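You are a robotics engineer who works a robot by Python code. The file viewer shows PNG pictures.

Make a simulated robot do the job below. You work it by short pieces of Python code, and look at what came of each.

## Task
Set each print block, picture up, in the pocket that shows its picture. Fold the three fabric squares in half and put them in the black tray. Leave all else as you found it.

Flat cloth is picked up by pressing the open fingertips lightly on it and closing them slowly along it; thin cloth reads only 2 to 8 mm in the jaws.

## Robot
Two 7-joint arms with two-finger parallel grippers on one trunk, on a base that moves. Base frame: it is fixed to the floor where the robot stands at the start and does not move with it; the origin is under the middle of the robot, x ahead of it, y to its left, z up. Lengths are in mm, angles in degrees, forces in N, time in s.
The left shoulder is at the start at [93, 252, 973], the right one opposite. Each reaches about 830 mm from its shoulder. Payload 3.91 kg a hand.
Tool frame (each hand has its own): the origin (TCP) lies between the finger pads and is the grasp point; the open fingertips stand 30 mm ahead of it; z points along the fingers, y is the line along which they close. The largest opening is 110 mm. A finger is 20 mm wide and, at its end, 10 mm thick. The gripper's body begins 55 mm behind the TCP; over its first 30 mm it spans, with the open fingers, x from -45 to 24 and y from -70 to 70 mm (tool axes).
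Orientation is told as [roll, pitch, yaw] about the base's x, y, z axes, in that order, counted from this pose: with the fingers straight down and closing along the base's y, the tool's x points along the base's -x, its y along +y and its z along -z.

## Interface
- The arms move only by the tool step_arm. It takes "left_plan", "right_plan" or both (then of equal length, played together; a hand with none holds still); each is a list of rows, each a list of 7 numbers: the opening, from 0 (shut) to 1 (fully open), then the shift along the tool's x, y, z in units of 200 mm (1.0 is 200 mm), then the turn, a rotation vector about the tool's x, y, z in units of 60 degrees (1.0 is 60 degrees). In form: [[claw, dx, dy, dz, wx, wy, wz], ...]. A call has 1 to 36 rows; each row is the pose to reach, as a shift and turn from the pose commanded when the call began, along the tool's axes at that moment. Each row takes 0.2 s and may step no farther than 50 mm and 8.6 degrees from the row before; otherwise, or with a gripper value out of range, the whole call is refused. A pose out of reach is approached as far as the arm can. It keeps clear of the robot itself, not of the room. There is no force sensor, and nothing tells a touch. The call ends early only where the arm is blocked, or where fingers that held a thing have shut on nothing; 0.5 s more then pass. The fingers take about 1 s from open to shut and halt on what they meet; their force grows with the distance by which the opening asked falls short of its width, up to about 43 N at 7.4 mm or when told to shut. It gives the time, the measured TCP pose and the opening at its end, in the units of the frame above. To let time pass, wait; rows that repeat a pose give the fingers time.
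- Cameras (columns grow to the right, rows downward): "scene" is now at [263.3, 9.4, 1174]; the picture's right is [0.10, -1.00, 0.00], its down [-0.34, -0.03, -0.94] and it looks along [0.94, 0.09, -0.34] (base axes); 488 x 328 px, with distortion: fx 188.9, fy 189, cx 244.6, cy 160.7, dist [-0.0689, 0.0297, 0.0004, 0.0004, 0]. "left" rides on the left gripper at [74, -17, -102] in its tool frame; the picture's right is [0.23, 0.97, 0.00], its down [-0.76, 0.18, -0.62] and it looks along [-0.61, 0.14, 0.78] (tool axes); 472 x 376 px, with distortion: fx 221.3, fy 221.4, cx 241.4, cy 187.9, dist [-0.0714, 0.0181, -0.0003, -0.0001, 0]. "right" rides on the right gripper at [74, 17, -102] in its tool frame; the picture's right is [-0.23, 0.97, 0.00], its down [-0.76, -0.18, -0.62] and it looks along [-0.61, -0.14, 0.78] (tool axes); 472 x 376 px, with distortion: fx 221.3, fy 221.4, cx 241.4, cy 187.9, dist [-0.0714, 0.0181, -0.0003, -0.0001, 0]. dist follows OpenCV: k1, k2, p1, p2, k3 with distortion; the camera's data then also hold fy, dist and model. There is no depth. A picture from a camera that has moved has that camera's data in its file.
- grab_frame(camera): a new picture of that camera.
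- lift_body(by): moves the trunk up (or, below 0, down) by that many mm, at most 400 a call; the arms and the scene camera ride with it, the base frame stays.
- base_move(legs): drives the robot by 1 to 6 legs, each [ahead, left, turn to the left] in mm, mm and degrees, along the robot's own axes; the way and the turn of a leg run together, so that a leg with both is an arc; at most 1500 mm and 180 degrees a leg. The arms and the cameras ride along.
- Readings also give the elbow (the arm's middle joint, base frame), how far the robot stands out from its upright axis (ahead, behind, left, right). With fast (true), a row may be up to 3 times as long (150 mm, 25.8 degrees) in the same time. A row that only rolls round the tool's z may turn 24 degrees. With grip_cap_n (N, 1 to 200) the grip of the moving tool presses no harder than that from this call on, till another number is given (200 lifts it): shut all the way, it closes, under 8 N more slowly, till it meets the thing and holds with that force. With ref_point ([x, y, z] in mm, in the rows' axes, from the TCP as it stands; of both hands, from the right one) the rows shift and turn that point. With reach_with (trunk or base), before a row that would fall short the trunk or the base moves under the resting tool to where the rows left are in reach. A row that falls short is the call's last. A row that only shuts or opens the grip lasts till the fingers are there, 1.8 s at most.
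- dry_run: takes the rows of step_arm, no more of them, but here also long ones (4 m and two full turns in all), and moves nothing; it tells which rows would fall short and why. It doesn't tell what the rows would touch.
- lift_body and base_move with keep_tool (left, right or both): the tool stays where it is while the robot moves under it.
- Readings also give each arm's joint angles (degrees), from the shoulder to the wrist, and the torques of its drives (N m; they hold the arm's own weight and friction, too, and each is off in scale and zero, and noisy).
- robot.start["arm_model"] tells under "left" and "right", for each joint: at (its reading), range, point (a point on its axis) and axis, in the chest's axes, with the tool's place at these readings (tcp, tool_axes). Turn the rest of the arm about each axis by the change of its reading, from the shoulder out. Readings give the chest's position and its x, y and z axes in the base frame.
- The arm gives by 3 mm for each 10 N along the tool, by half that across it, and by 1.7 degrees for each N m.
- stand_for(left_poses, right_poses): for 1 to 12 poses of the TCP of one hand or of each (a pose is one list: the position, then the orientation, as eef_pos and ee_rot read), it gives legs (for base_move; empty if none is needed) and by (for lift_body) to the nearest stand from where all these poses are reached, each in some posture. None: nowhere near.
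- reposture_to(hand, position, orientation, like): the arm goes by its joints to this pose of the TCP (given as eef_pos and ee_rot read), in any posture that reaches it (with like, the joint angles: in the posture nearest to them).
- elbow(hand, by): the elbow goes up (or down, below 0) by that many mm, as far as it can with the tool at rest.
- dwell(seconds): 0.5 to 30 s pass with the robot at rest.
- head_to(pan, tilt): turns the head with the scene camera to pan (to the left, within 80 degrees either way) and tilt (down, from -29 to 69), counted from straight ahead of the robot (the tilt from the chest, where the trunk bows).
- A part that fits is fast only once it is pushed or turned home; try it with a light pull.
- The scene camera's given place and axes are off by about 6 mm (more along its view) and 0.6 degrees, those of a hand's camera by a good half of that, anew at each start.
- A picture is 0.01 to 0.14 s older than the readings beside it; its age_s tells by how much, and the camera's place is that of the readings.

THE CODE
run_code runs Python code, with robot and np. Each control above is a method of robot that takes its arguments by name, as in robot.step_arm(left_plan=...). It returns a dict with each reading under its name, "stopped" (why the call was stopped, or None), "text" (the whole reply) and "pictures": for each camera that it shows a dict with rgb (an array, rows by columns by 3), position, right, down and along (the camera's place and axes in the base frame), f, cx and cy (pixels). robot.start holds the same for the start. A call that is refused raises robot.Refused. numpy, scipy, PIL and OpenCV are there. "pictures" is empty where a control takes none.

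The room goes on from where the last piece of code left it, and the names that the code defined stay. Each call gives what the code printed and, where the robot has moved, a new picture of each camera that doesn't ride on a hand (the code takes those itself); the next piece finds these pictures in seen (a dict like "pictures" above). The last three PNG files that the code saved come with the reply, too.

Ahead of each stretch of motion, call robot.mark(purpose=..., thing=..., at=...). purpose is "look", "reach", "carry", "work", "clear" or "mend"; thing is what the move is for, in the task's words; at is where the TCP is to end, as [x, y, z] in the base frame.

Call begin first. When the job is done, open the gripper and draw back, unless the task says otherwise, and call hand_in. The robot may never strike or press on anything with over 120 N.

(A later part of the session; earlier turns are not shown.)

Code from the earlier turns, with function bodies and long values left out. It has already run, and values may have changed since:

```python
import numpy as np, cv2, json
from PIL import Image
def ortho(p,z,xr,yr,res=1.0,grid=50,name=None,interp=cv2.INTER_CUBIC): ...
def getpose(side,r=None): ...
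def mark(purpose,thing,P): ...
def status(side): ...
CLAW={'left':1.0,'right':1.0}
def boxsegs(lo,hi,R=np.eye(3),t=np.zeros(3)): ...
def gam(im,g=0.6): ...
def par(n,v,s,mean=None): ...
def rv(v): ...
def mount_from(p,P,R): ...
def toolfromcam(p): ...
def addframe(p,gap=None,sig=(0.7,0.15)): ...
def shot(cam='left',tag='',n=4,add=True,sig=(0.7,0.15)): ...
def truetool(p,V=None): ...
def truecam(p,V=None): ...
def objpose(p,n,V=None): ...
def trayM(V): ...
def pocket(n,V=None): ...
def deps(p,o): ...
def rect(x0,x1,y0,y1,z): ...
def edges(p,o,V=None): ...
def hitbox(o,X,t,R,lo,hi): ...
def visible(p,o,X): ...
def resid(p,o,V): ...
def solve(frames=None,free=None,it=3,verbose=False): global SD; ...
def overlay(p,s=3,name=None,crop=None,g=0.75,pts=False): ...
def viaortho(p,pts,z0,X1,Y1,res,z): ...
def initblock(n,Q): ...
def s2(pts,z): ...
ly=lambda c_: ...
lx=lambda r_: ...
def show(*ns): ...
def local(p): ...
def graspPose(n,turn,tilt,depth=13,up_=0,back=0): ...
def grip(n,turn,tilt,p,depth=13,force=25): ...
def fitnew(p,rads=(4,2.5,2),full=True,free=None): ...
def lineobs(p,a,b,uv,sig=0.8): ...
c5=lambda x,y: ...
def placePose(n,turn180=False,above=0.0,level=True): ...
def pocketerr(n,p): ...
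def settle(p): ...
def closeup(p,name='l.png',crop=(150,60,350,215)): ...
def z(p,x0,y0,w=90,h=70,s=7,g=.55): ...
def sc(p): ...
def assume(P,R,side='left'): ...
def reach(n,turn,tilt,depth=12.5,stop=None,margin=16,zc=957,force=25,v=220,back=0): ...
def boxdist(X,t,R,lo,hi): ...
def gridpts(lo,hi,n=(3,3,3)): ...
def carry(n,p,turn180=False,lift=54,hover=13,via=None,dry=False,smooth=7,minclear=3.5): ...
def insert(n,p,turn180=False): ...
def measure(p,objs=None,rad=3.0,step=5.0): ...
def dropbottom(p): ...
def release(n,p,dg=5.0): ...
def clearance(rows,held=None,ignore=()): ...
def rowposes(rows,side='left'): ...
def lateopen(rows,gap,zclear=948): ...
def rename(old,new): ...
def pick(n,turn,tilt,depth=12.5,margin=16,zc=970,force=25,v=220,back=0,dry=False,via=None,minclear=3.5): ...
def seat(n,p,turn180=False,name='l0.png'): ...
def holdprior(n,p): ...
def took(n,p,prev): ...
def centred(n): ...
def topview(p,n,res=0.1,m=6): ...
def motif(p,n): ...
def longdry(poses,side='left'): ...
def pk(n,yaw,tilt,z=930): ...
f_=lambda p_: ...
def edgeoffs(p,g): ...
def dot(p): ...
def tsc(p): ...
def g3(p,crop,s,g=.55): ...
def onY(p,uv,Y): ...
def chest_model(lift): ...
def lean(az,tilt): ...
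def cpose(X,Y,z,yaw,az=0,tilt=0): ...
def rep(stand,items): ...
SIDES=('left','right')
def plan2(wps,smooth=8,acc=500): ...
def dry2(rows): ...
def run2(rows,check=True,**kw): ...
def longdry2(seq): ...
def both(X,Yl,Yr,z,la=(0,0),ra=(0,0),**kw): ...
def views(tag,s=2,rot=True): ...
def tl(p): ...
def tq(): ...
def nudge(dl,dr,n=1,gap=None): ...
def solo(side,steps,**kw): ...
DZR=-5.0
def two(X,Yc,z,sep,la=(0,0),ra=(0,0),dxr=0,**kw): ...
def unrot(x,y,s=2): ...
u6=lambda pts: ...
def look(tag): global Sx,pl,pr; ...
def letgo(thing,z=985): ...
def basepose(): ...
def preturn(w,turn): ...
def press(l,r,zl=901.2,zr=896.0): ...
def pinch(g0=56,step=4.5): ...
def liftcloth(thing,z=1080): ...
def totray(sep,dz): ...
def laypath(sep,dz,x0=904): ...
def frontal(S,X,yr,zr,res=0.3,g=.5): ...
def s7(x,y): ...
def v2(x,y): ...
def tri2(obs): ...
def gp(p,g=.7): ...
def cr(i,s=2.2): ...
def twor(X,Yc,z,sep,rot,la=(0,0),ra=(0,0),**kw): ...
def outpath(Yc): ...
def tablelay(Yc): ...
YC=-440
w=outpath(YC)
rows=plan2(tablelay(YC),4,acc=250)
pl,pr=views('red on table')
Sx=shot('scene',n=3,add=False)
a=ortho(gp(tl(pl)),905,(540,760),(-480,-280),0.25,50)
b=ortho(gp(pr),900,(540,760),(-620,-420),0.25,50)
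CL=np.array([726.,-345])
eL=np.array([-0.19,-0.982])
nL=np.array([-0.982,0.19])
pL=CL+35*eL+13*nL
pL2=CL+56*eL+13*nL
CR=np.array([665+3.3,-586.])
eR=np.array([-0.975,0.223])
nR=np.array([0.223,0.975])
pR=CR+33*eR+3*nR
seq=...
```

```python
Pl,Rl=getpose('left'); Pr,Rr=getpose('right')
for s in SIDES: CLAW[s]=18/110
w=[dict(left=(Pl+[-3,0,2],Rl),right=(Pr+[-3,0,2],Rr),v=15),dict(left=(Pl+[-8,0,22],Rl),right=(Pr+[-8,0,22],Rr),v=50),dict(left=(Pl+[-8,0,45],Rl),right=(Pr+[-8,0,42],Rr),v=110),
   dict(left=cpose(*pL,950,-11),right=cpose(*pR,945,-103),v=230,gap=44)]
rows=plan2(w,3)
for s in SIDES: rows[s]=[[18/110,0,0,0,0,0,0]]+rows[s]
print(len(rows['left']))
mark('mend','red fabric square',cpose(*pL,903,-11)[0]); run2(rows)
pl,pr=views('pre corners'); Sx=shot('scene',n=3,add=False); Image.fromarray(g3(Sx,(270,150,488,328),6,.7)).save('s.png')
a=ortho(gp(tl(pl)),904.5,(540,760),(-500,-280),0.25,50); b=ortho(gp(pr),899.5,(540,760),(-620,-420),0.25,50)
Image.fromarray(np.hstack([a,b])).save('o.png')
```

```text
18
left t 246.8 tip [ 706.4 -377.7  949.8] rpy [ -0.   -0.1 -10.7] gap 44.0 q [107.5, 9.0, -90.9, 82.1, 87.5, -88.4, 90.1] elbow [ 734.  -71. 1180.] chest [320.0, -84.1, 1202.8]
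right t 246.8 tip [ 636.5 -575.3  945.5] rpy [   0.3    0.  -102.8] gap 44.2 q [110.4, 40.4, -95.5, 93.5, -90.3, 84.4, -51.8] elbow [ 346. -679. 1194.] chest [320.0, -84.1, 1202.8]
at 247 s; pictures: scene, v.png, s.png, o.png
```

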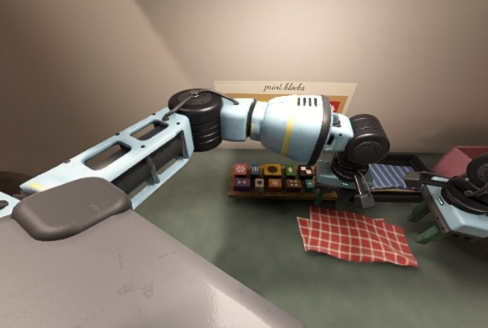

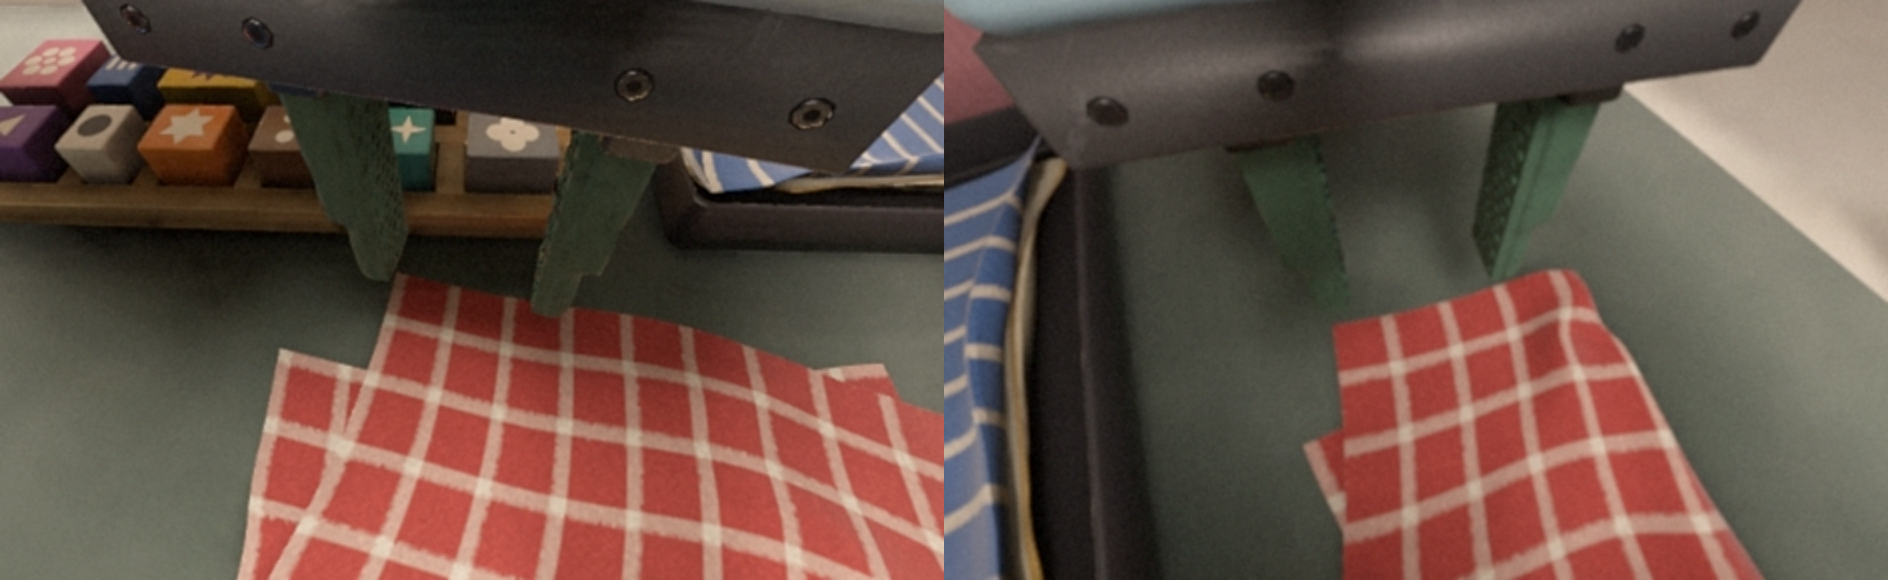

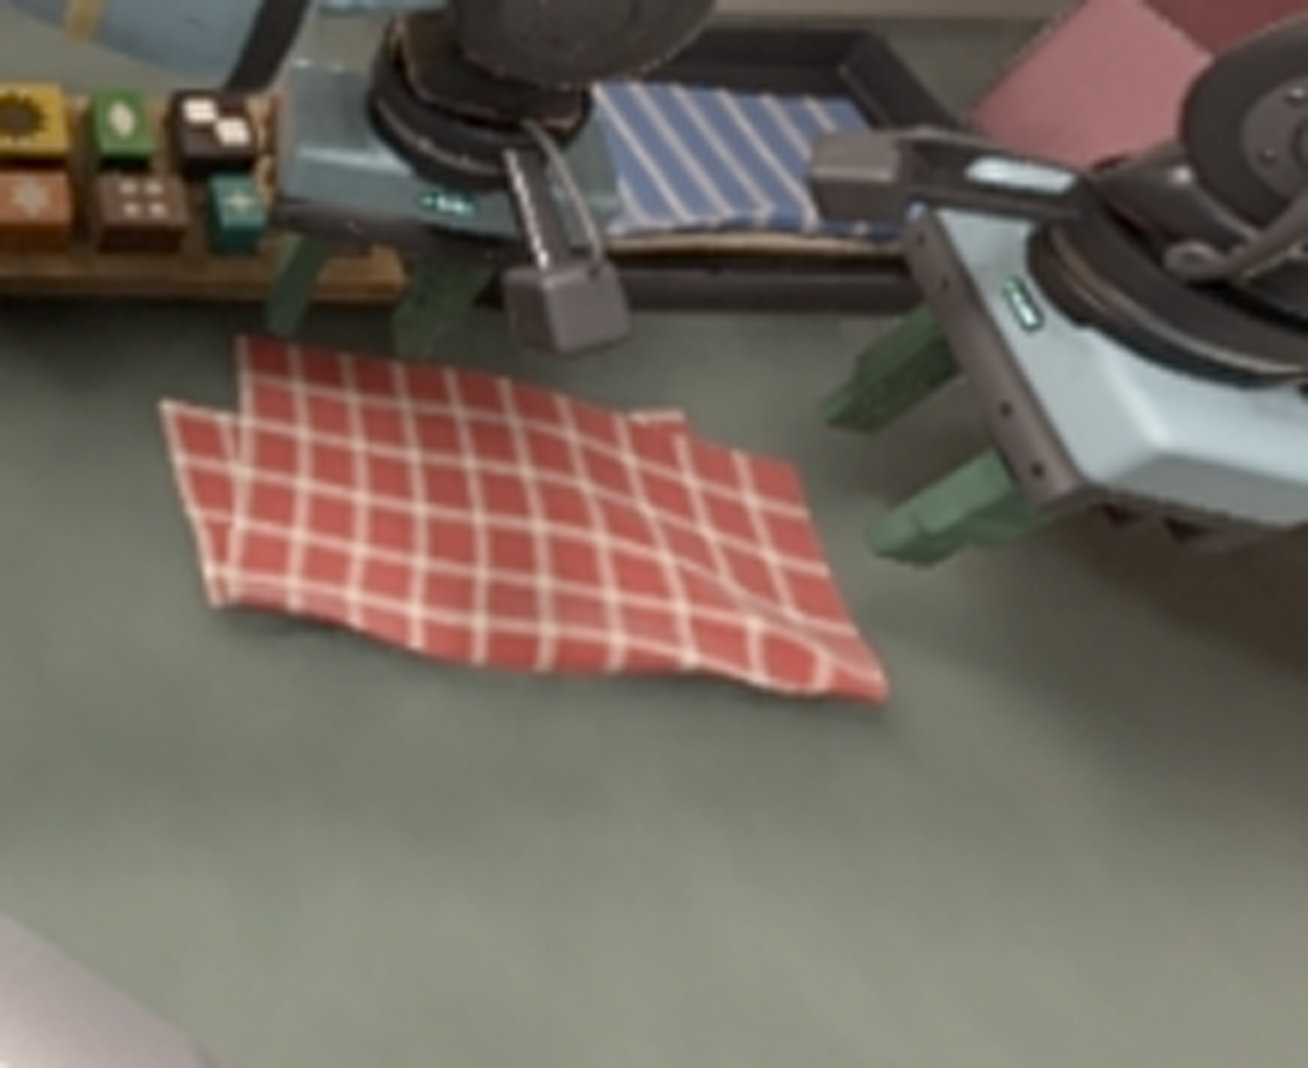

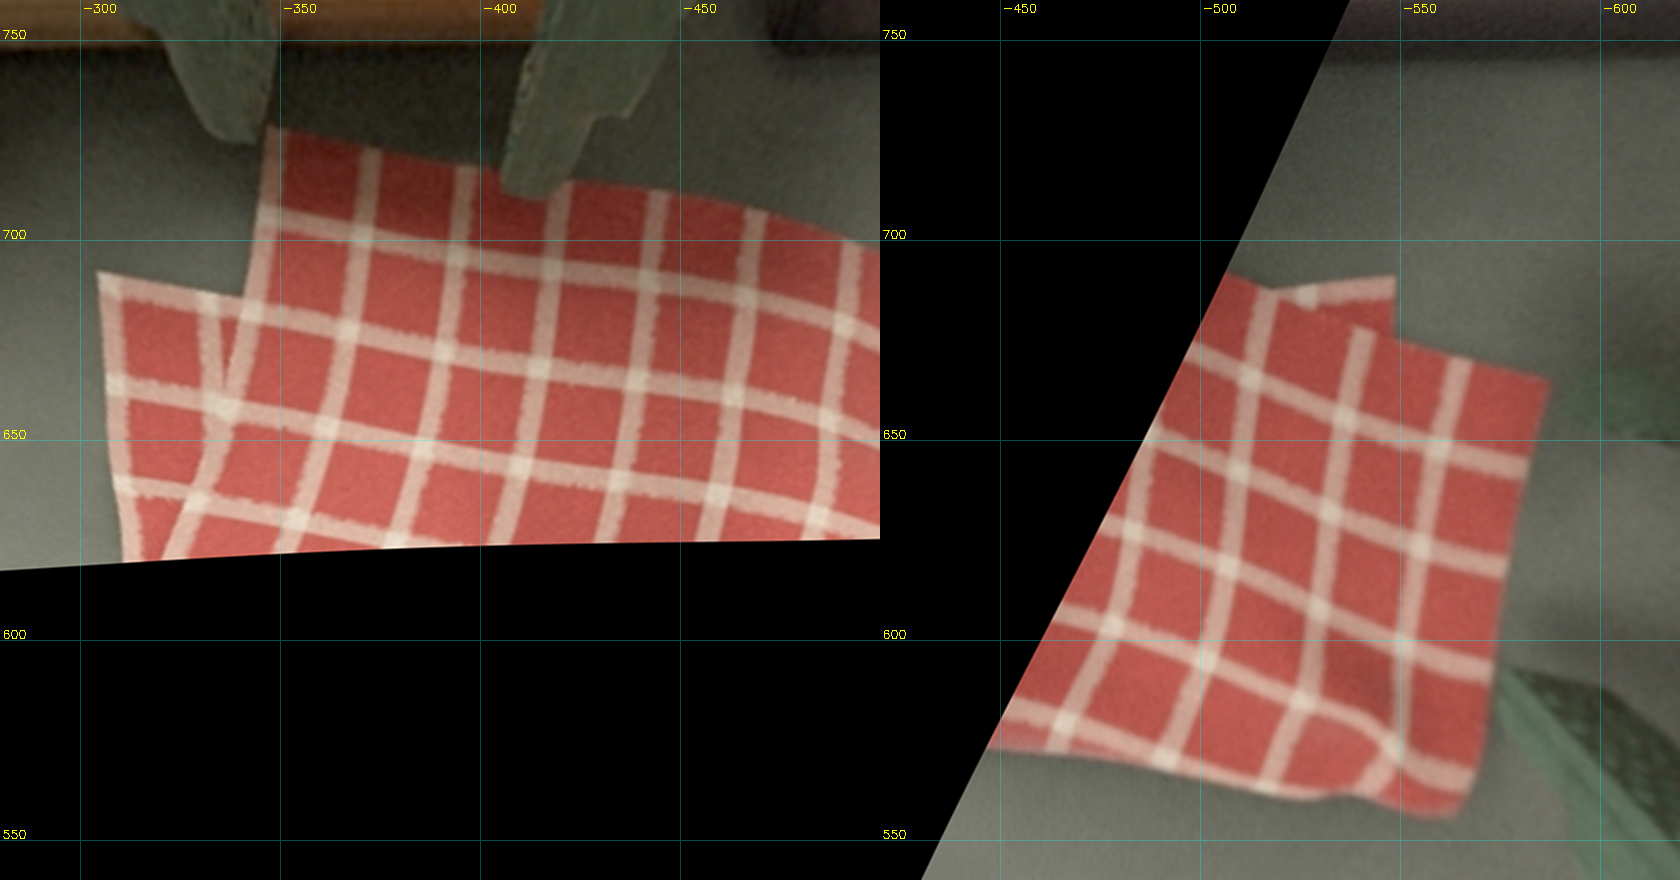

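```python
pL=np.array([709.6,-379.7]); pR=np.array([636.3,-574.7])
def press2(tl_,tr_):
    tgt=dict(left=tl_,right=tr_); up_=np.array([0,0,16.])
    w=[dict(left=(tl_[0]+up_,tl_[1]),right=(tr_[0]+up_,tr_[1]),v=70),dict(**tgt,v=25)]
    tq(); run2(plan2(w,2)); tq()
    for s in SIDES: print(s,'off aim',getpose(s)[0]-tgt[s][0])
press2(cpose(*pL,901.2,-10.5),cpose(*pR,896.0,-102))
pl,pr=views('corners pressed')
```

```text
left [20.44, 0.37, 9.73, 0.15, -0.02, 0.01, -0.11]
right [19.63, -0.43, 8.27, 0.58, -0.02, 0.05, 0.0]
left t 248.2 tip [ 709.7 -378.7  904.2] rpy [  0.   -0.2 -10.8] gap 44.0 q [103.2, 8.4, -92.9, 79.8, 83.7, -85.0, 88.8] elbow [ 730.  -73. 1154.] chest [319.2, -84.0, 1202.9]
right t 248.2 tip [ 636.1 -575.1  898.6] rpy [   0.1   -0.2 -102.2] gap 44.2 q [105.8, 39.5, -97.1, 91.9, -93.9, 80.4, -52.6] elbow [ 350. -676. 1172.] chest [319.2, -84.0, 1202.9]
left [17.51, -0.48, 7.64, -0.08, 0.02, 0.25, -0.11]
right [16.46, -1.23, 6.47, 0.34, 0.09, -0.24, -0.05]
left off aim [-0.    0.99  3.  ]
right off aim [-0.25 -0.3   2.6 ]
at 248 s; pictures: scene, v.png
```

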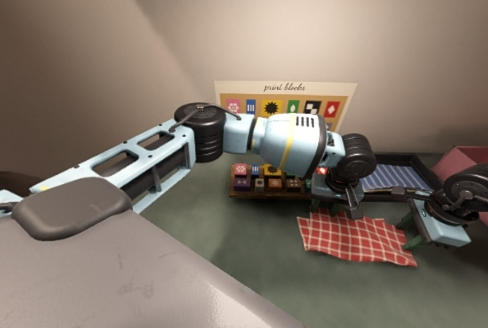

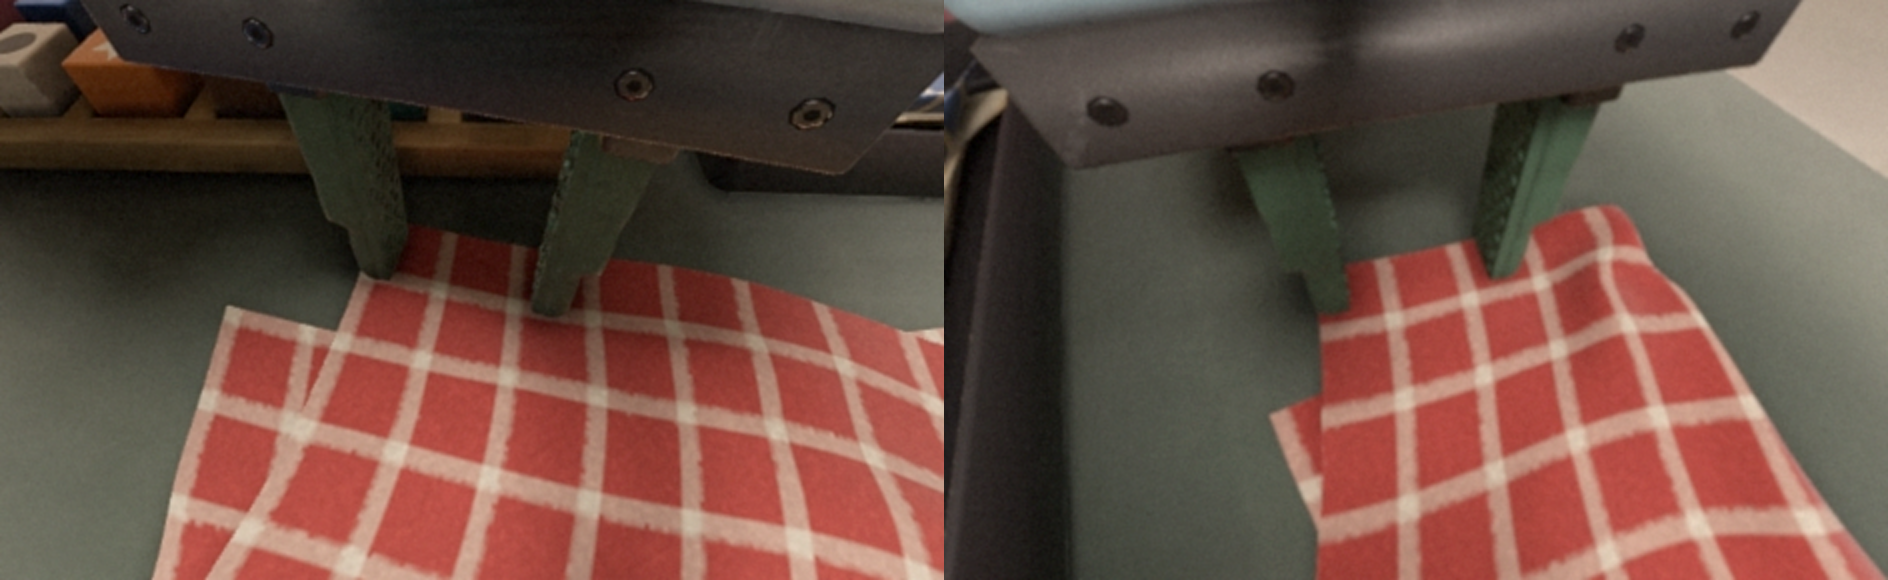

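```python
gs=list(np.arange(44-4.5,9,-4.5))+[0,0]; rows={}
for s in SIDES:
    R0=getpose(s)[1]; rows[s]=[]
    for i,g in enumerate(gs):
        d=R0.T@np.array([0,0,-0.2*min(i+1,8)/8])
        if s=='left': d=d+np.array([0,-(44-max(g,4))/2,0])
        rows[s].append([float(x) for x in [g/110]+list(d/200)+[0,0,0]])
run2(rows,check=False,grip_cap_n=200)
pl,pr=views('corners pinched')
```

```text
left t 250.4 tip [ 706.6 -396.7  904. ] rpy [  0.3  -0.3 -10.5] gap 2.0 q [103.4, 4.6, -93.6, 74.9, 84.5, -84.6, 87.9] elbow [ 721.  -92. 1157.] chest [319.0, -83.0, 1203.5]
right t 250.4 tip [ 637.  -574.6  898.5] rpy [   0.3    0.2 -102. ] gap 2.0 q [105.5, 39.5, -96.9, 91.6, -93.8, 80.0, -53.1] elbow [ 349. -676. 1172.] chest [319.0, -83.0, 1203.5]
at 250 s; pictures: scene, v.png
```

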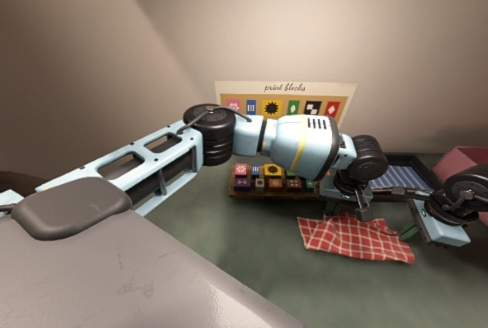

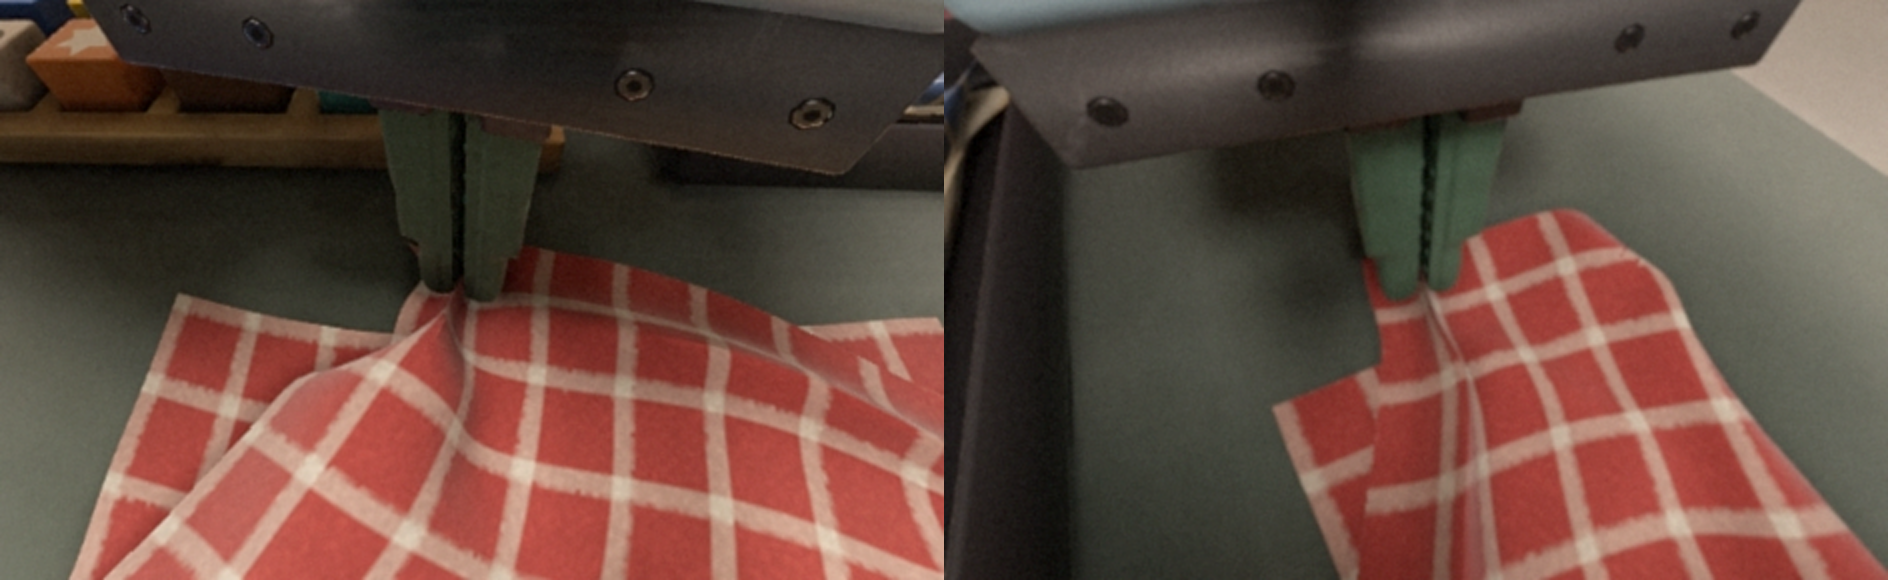

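```python
def pp(l,r,**kw): return dict(left=cpose(*l),right=cpose(*r),**kw)
w=[pp((700,-396,925,-10),(634,-574,912,-102),v=60),pp((655,-394,968,-9,0,5),(608,-573,940,-100,0,5),v=110),pp((590,-391,985,-8,0,12),(572,-571,953,-98,0,12),v=130),
   pp((520,-387,965,-6,0,20),(530,-569,942,-96,0,20),v=120),pp((476,-384,926,-5,0,25),(502,-567,917,-95,0,25),v=70)]
rows=plan2(w,8,acc=250); print(len(rows['left']),dry2(rows))
print([round(float(np.linalg.norm((Pl+30*Rl[:,2])-(Pr+30*Rr[:,2])-[0,0,5])),1) for (Pl,Rl),(Pr,Rr) in zip(rowposes(rows['left'],'left'),rowposes(rows['right'],'right'))])
print(np.round(w[-1]['left'][1][:,2],2))
mark('mend','red fabric square',w[-1]['left'][0]); run2(rows)
pl,pr=views('unfolded held'); Sx=shot('scene',n=3,add=False); Image.fromarray(g3(Sx,(270,150,488,328),6,.7)).save('s.png')
```

```text
17 left hand would fall short: row 16, 17 (row 16: the arm would meet the robot's body; short by 12.0 mm and 1.0 degrees; the last pose is in reach with the trunk moved by 50.0 mm; with reach_with the robot looks for a place from which the rows are in reach)
[190.5, 189.9, 188.9, 187.7, 186.7, 185.3, 183.9, 183.0, 182.5, 182.5, 182.8, 183.1, 183.4, 183.7, 184.1, 184.6, 184.9]
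[ 0.42  0.   -0.91]
Traceback (most recent call last):
  File "code110", line 7, in <module>
    mark('mend','red fabric square',w[-1]['left'][0]); run2(rows)
                                                       ~~~~^^^^^^
  File "code65", line 29, in run2
    t_=dry2(rows); assert 'short' not in t_ and 'every row' in t_,t_
                          ^^^^^^^^^^^^^^^^^^^^^^^^^^^^^^^^^^^^^^^
AssertionError: left hand would fall short: row 16, 17 (row 16: the arm would meet the robot's body; short by 12.0 mm and 1.0 degrees; the last pose is in reach with the trunk moved by 50.0 mm; with reach_with the robot looks for a place from which the rows are in reach)
at 250 s; pictures: scene
```

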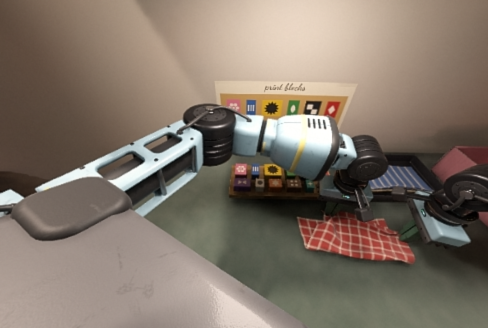

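```python
w=[pp((700,-396,925,-10),(634,-574,912,-102),v=60),pp((655,-394,968,-9,0,2),(608,-573,940,-100,0,5),v=110),pp((590,-391,985,-8,0,4),(572,-571,953,-98,0,12),v=130),
   pp((520,-387,965,-6,0,6),(530,-569,942,-96,0,20),v=120),pp((476,-384,926,-5,0,8),(502,-567,917,-95,0,25),v=70)]
rows=plan2(w,8,acc=250); print(len(rows['left']),dry2(rows))
run2(rows)
pl,pr=views('unfolded held'); Sx=shot('scene',n=3,add=False); Image.fromarray(g3(Sx,(270,150,488,328),6,.7)).save('s.png')
```

```text
16 every row is in reach
left t 254.0 tip [ 475.6 -385.4  924.6] rpy [ 0.8 -7.5 -5.2] gap 1.8 q [106.8, -11.9, -96.9, 101.0, 81.0, -90.4, 136.0] elbow [ 665. -171. 1174.] chest [319.7, -84.2, 1203.0]
right t 254.0 tip [ 501.2 -567.1  915.5] rpy [ 24.2   2.3 -94.7] gap 2.0 q [101.1, 75.7, -97.8, 136.0, -118.7, 60.5, -45.7] elbow [ 144. -711. 1175.] chest [319.7, -84.2, 1203.0]
at 254 s; pictures: scene, v.png, s.png
```

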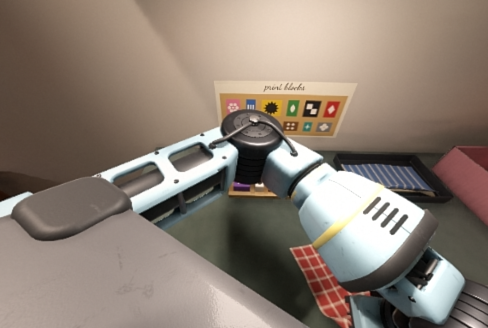

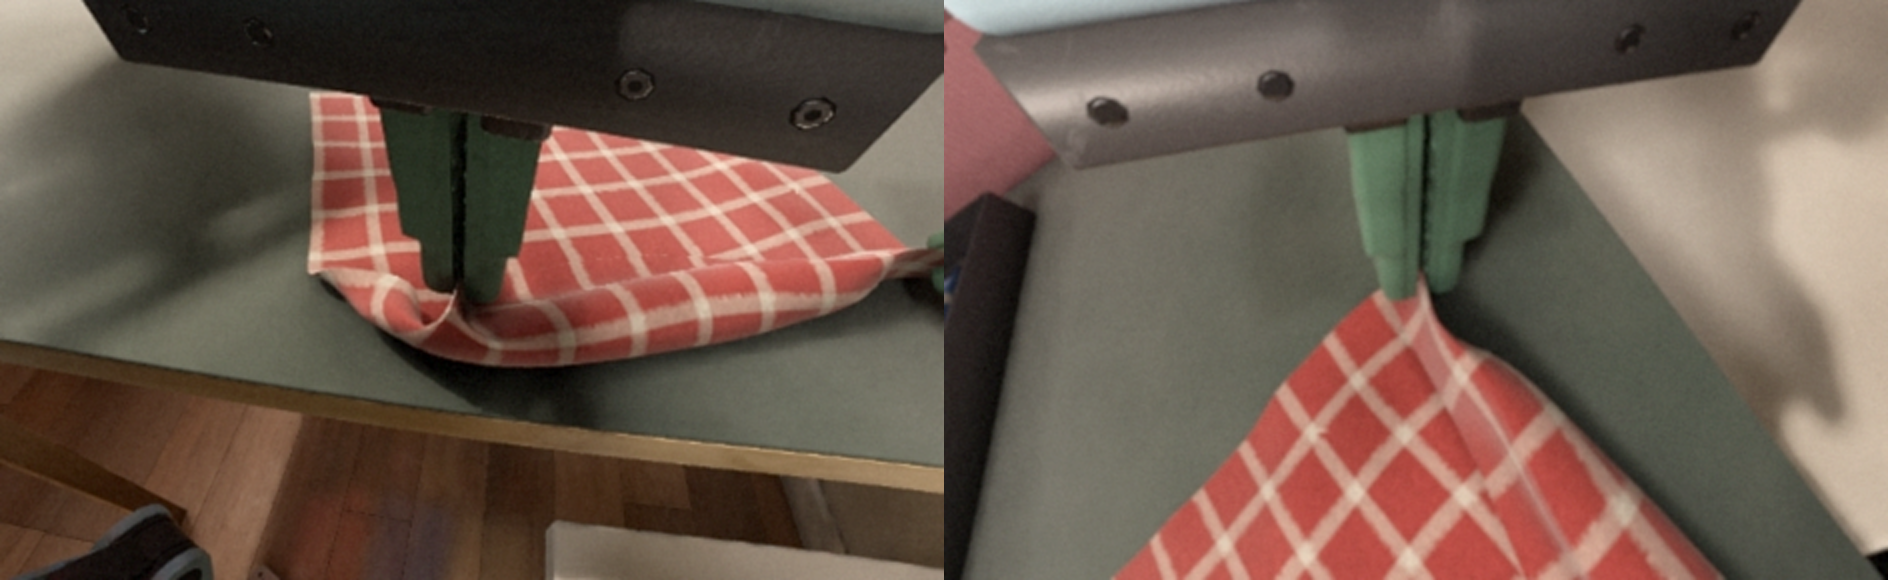

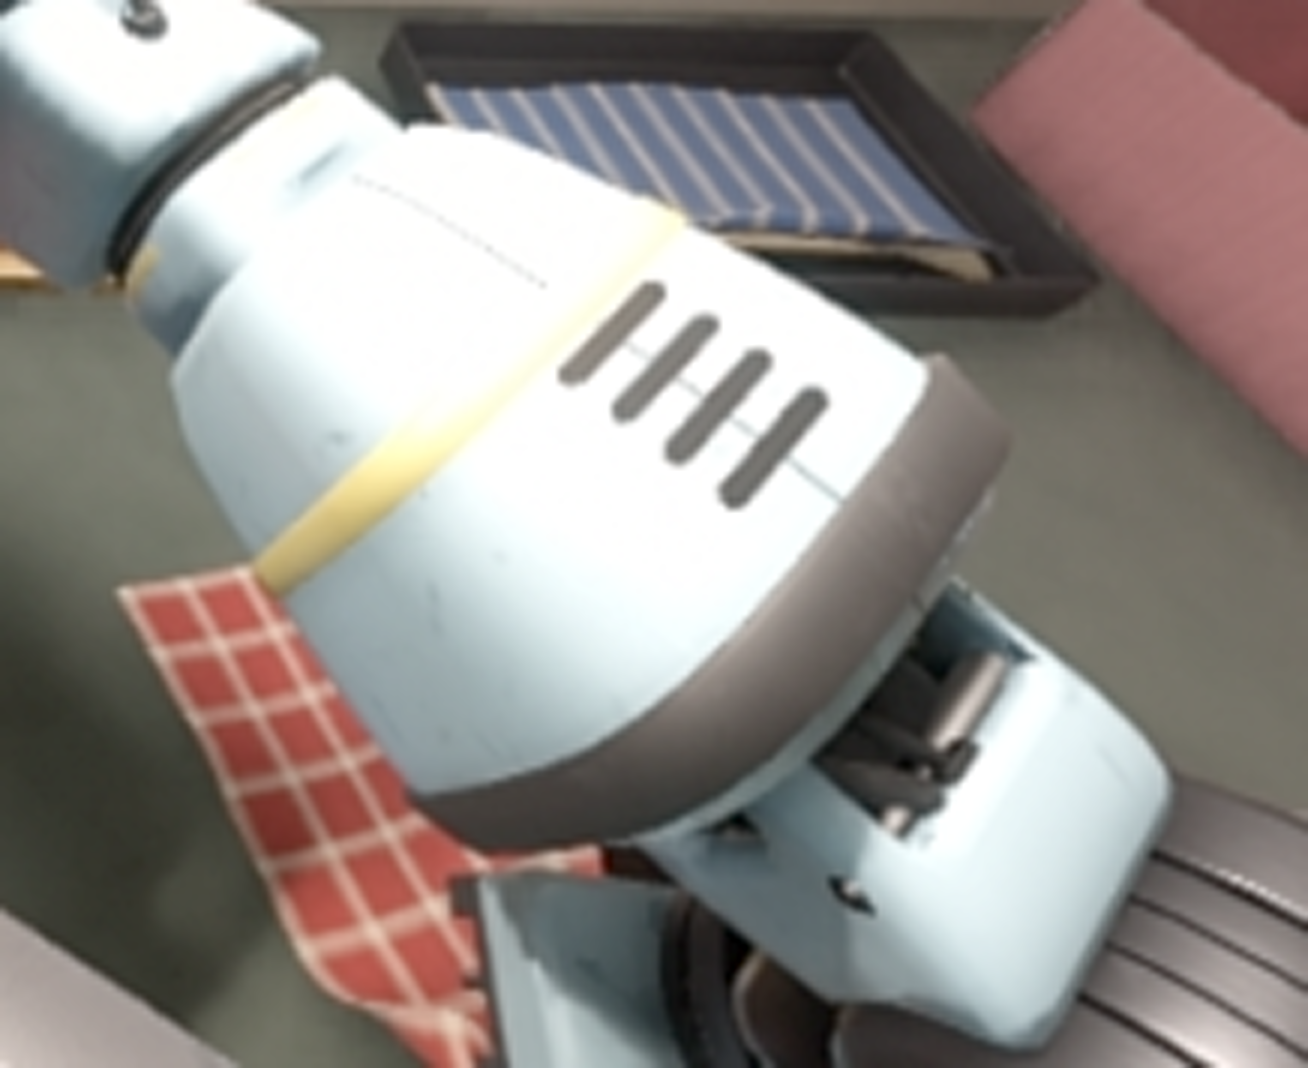

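```python
S=tsc(Sx)
a=ortho(gp(tl(pl)),904.5,(400,720),(-620,-240),0.5,50); b=ortho(gp(pr),899.5,(400,720),(-620,-240),0.5,50); c=ortho(gp(S),904.5,(400,720),(-620,-240),0.5,50)
Image.fromarray(np.vstack([np.hstack([a,b]),np.hstack([c,c*0])])).save('o.png')
Image.fromarray(np.hstack([cv2.resize(gam(p_['rgb'],.75),None,fx=2,fy=2,interpolation=cv2.INTER_CUBIC)[::-1,::-1] for p_ in (pl,pr)])).save('v.png')
```

```text
at 254 s; pictures: o.png, v.png
```

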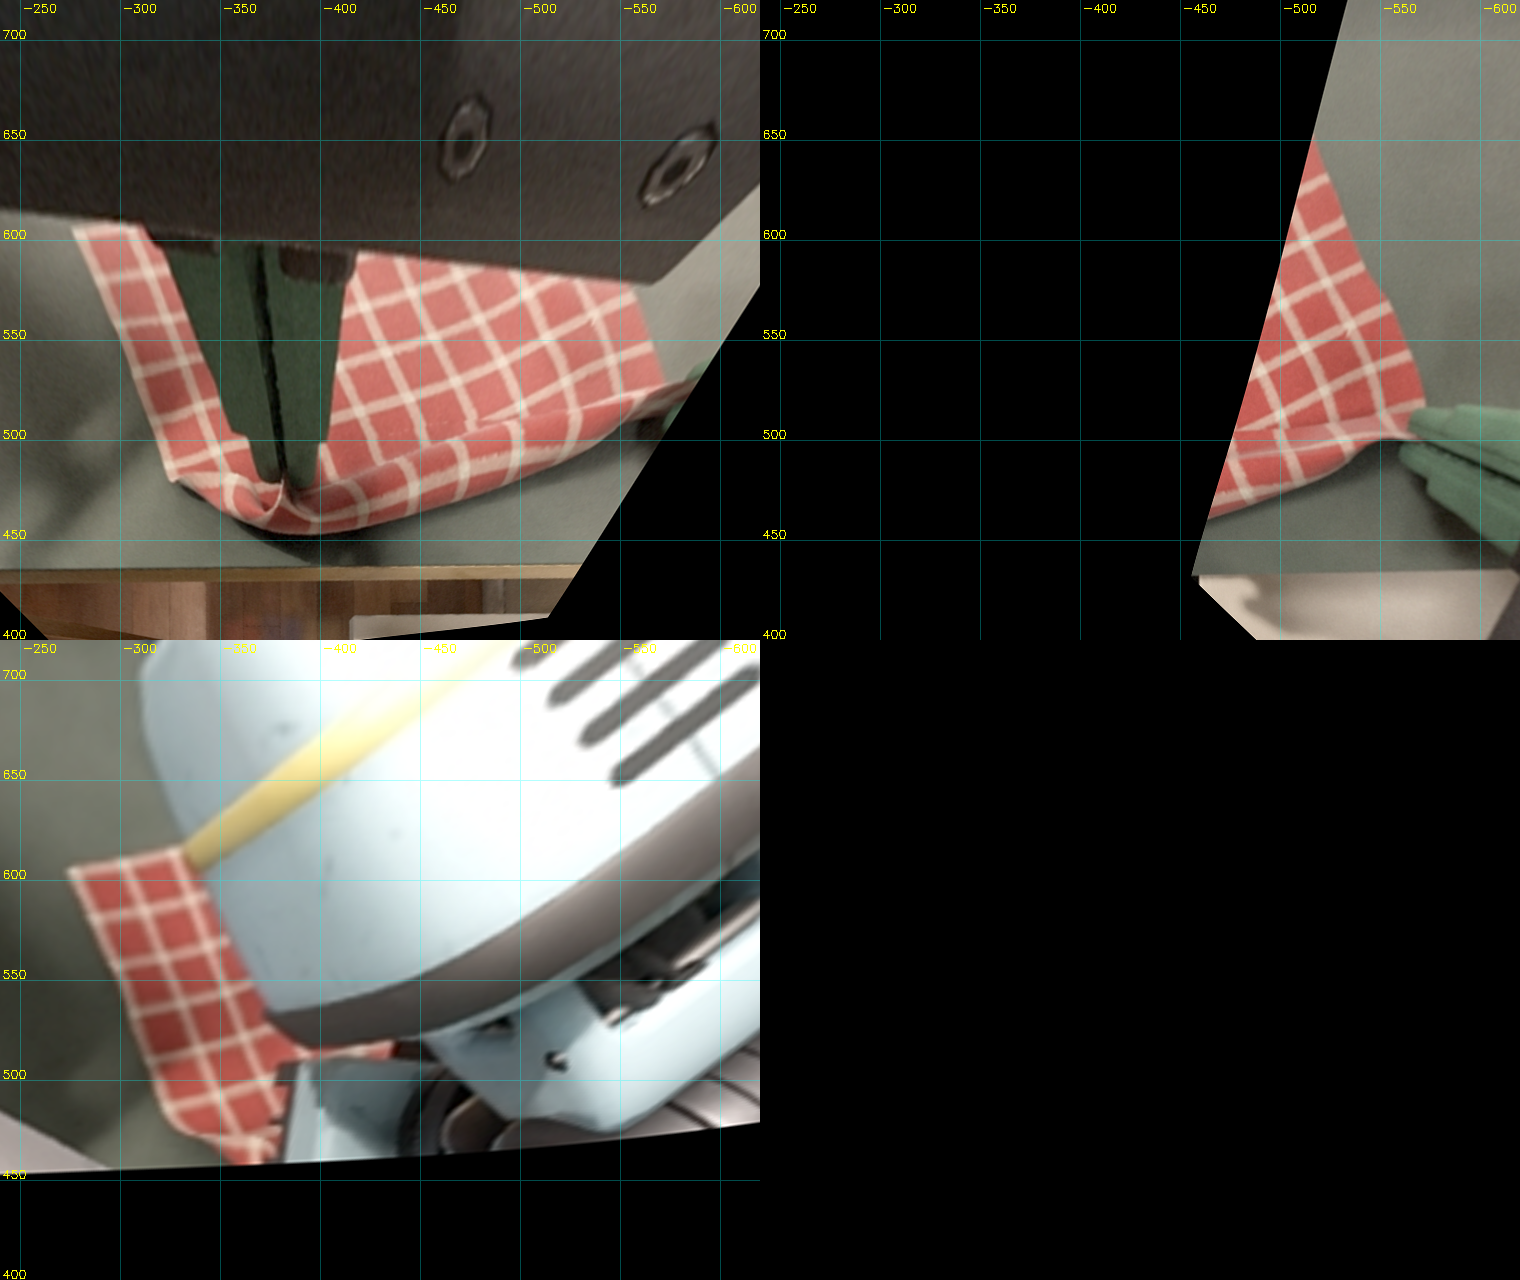

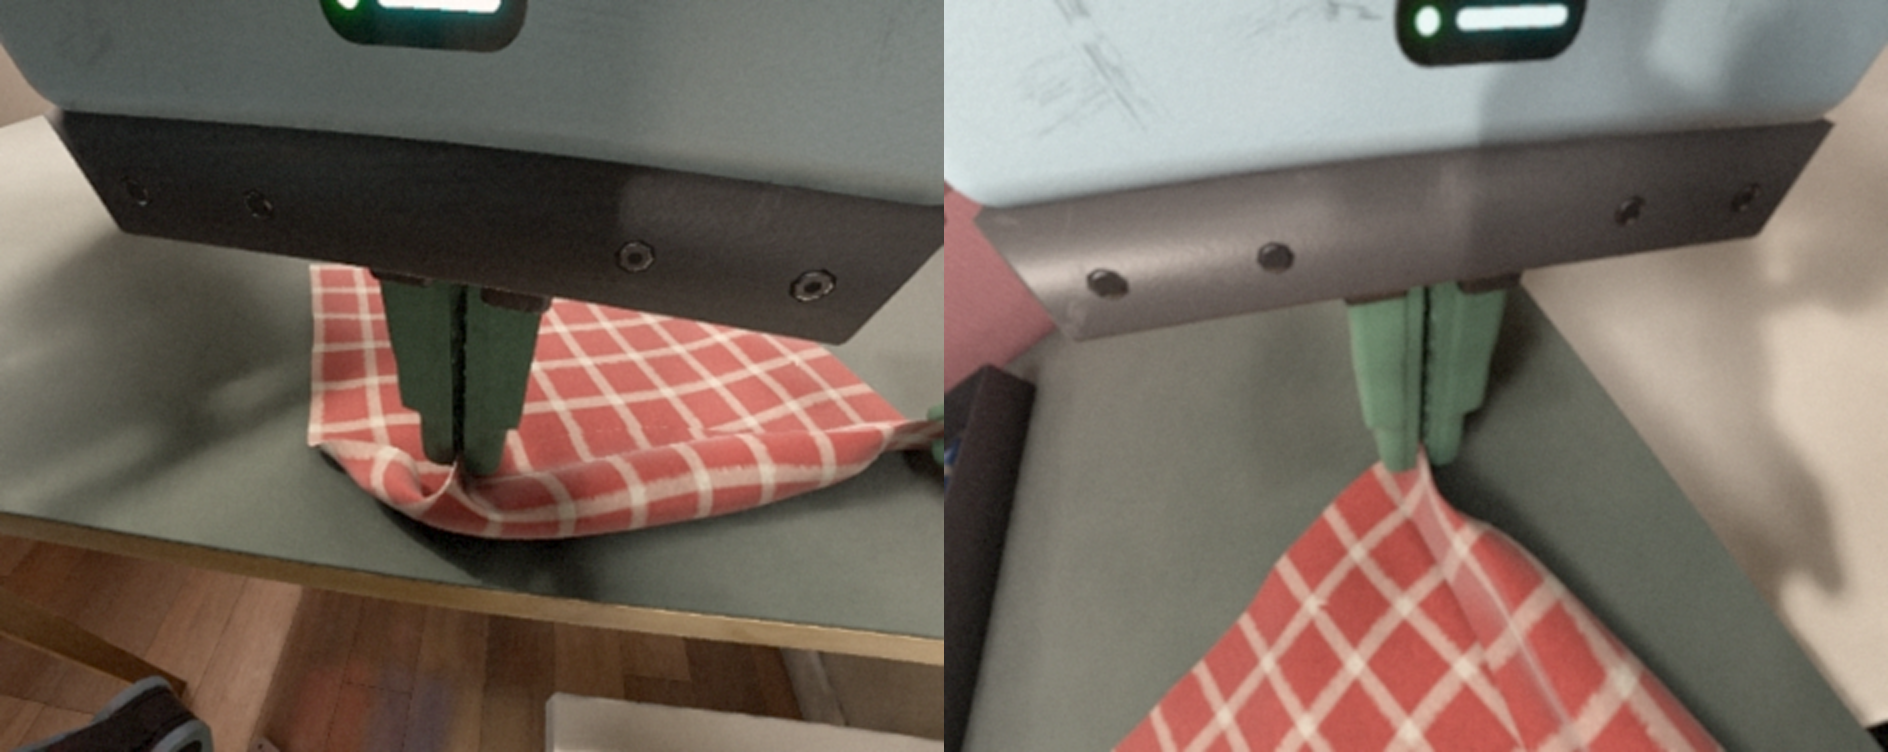

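```python
def hold(X,z,th,Y=-385,ll=(0,0),lr=(0,0),**kw):
    t=np.radians(th); return dict(left=cpose(X,Y,z,0.5,*ll),right=cpose(X-34*np.cos(t),Y-185,z-34*np.sin(t)+DZR,-91,*lr),**kw)
liftw=[dict(left=cpose(482,-385,975,-4,0,8),right=cpose(502,-567,955,-94,0,20),v=110),hold(492,1080,100,ll=(-30,10),lr=(0,14),v=170),hold(485,1165,90,ll=(-40,14),lr=(0,12),v=150)]
layw=[hold(490,1140,88,ll=(-40,13),lr=(0,11),v=100),hold(525,1098,80,ll=(-40,11),lr=(0,9),v=120),hold(595,1020,60,ll=(-40,7),lr=(0,6),v=130),hold(662,950,30,ll=(-40,3),lr=(0,2),v=120),hold(700,918,8,v=80),hold(708,911,0,v=50)]
print(longdry2(liftw+layw)); rows=plan2(liftw,8,acc=250); print(len(rows['left']),dry2(rows))
print([round(float(np.linalg.norm((Pl+30*Rl[:,2])-(Pr+30*Rr[:,2])-[0,0,5])),1) for (Pl,Rl),(Pr,Rr) in zip(rowposes(rows['left'],'left'),rowposes(rows['right'],'right'))])
```

```text
left hand would fall short: row 3 (row 3: the arm would meet the robot's body; short by 16.0 mm and 1.0 degrees; another posture of the arm reaches the last pose; with reach_with the robot looks for a place from which the rows are in reach)
11 left hand would fall short: row 10, 11 (row 10: the arm would meet the robot's body; short by 9.0 mm and 0.0 degrees; the last pose is in reach with the trunk moved by 50.0 mm; with reach_with the robot looks for a place from which the rows are in reach)
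[183.5, 183.5, 183.8, 184.5, 185.8, 187.5, 188.1, 188.1, 188.1, 188.1, 188.1]
at 254 s; pictures: scene
```

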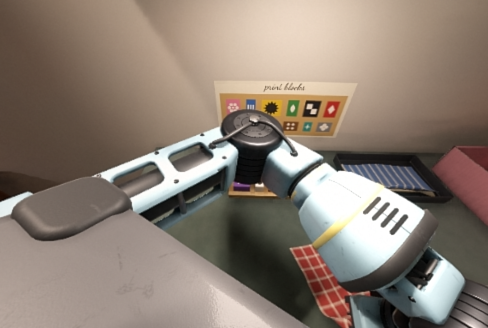

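```python
for X0,Y0,ll in [(485,-385,(0,0)),(485,-385,(-90,10)),(495,-400,(-90,8)),(500,-410,(-60,10)),(490,-420,(-70,14))]:
    liftw=[dict(left=cpose(482,-385,975,-4,0,6),right=cpose(502,-567,955,-94,0,20),v=110),hold(X0+8,1080,100,(Y0-385)/2,ll=(ll[0],ll[1]*.6),lr=(0,14),v=170),hold(X0,1165,90,Y0,ll=ll,lr=(0,12),v=150)]
    rows=plan2(liftw,8,acc=250); print(X0,Y0,ll,len(rows['left']),dry2(rows))
```

```text
485 -385 (0, 0) 11 every row is in reach
485 -385 (-90, 10) 11 every row is in reach
495 -400 (-90, 8) 11 every row is in reach
500 -410 (-60, 10) 12 every row is in reach
490 -420 (-70, 14) 12 every row is in reach
at 254 s; pictures: scene
```

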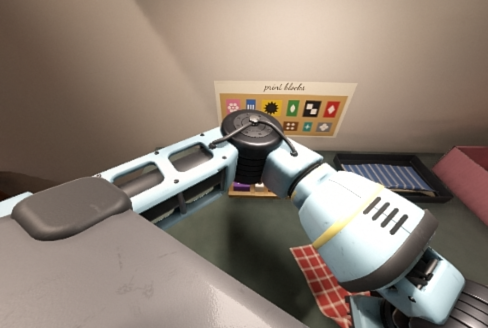

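```python
liftw=[dict(left=cpose(482,-385,975,-4,0,5),right=cpose(502,-567,955,-94,0,20),v=110),hold(497,1080,100,lr=(0,12),v=170),hold(488,1168,90,lr=(0,8),v=150)]
mark('mend','red fabric square',hold(708,911,0)['left'][0]); run2(plan2(liftw,8,acc=250))
pl=shot('left','hang',n=2,add=False); pr=shot('right','hang',n=2,add=False); Sx=shot('scene',n=3,add=False)
Image.fromarray(np.hstack([cv2.resize(gam(p_['rgb'],.75),None,fx=2,fy=2,interpolation=cv2.INTER_CUBIC)[::-1,::-1] for p_ in (pl,pr)])).save('v.png')
Image.fromarray(g3(Sx,(270,150,488,328),6,.7)).save('s.png')
```

```text
left t 256.9 tip [ 486.6 -384.9 1167.8] rpy [ 0.1 -0.3  0.5] gap 1.8 q [131.2, -7.6, -75.3, 90.9, 111.3, -100.8, 131.4] elbow [ 661. -140. 1320.] chest [319.7, -84.3, 1202.8]
right t 256.9 tip [ 487.2 -569.5 1128.5] rpy [  8.2  -0.3 -90.7] gap 2.0 q [128.9, 65.1, -82.5, 123.9, -74.1, 99.0, -55.9] elbow [ 198. -711. 1254.] chest [319.7, -84.3, 1202.8]
at 258 s; pictures: scene, v.png, s.png
```

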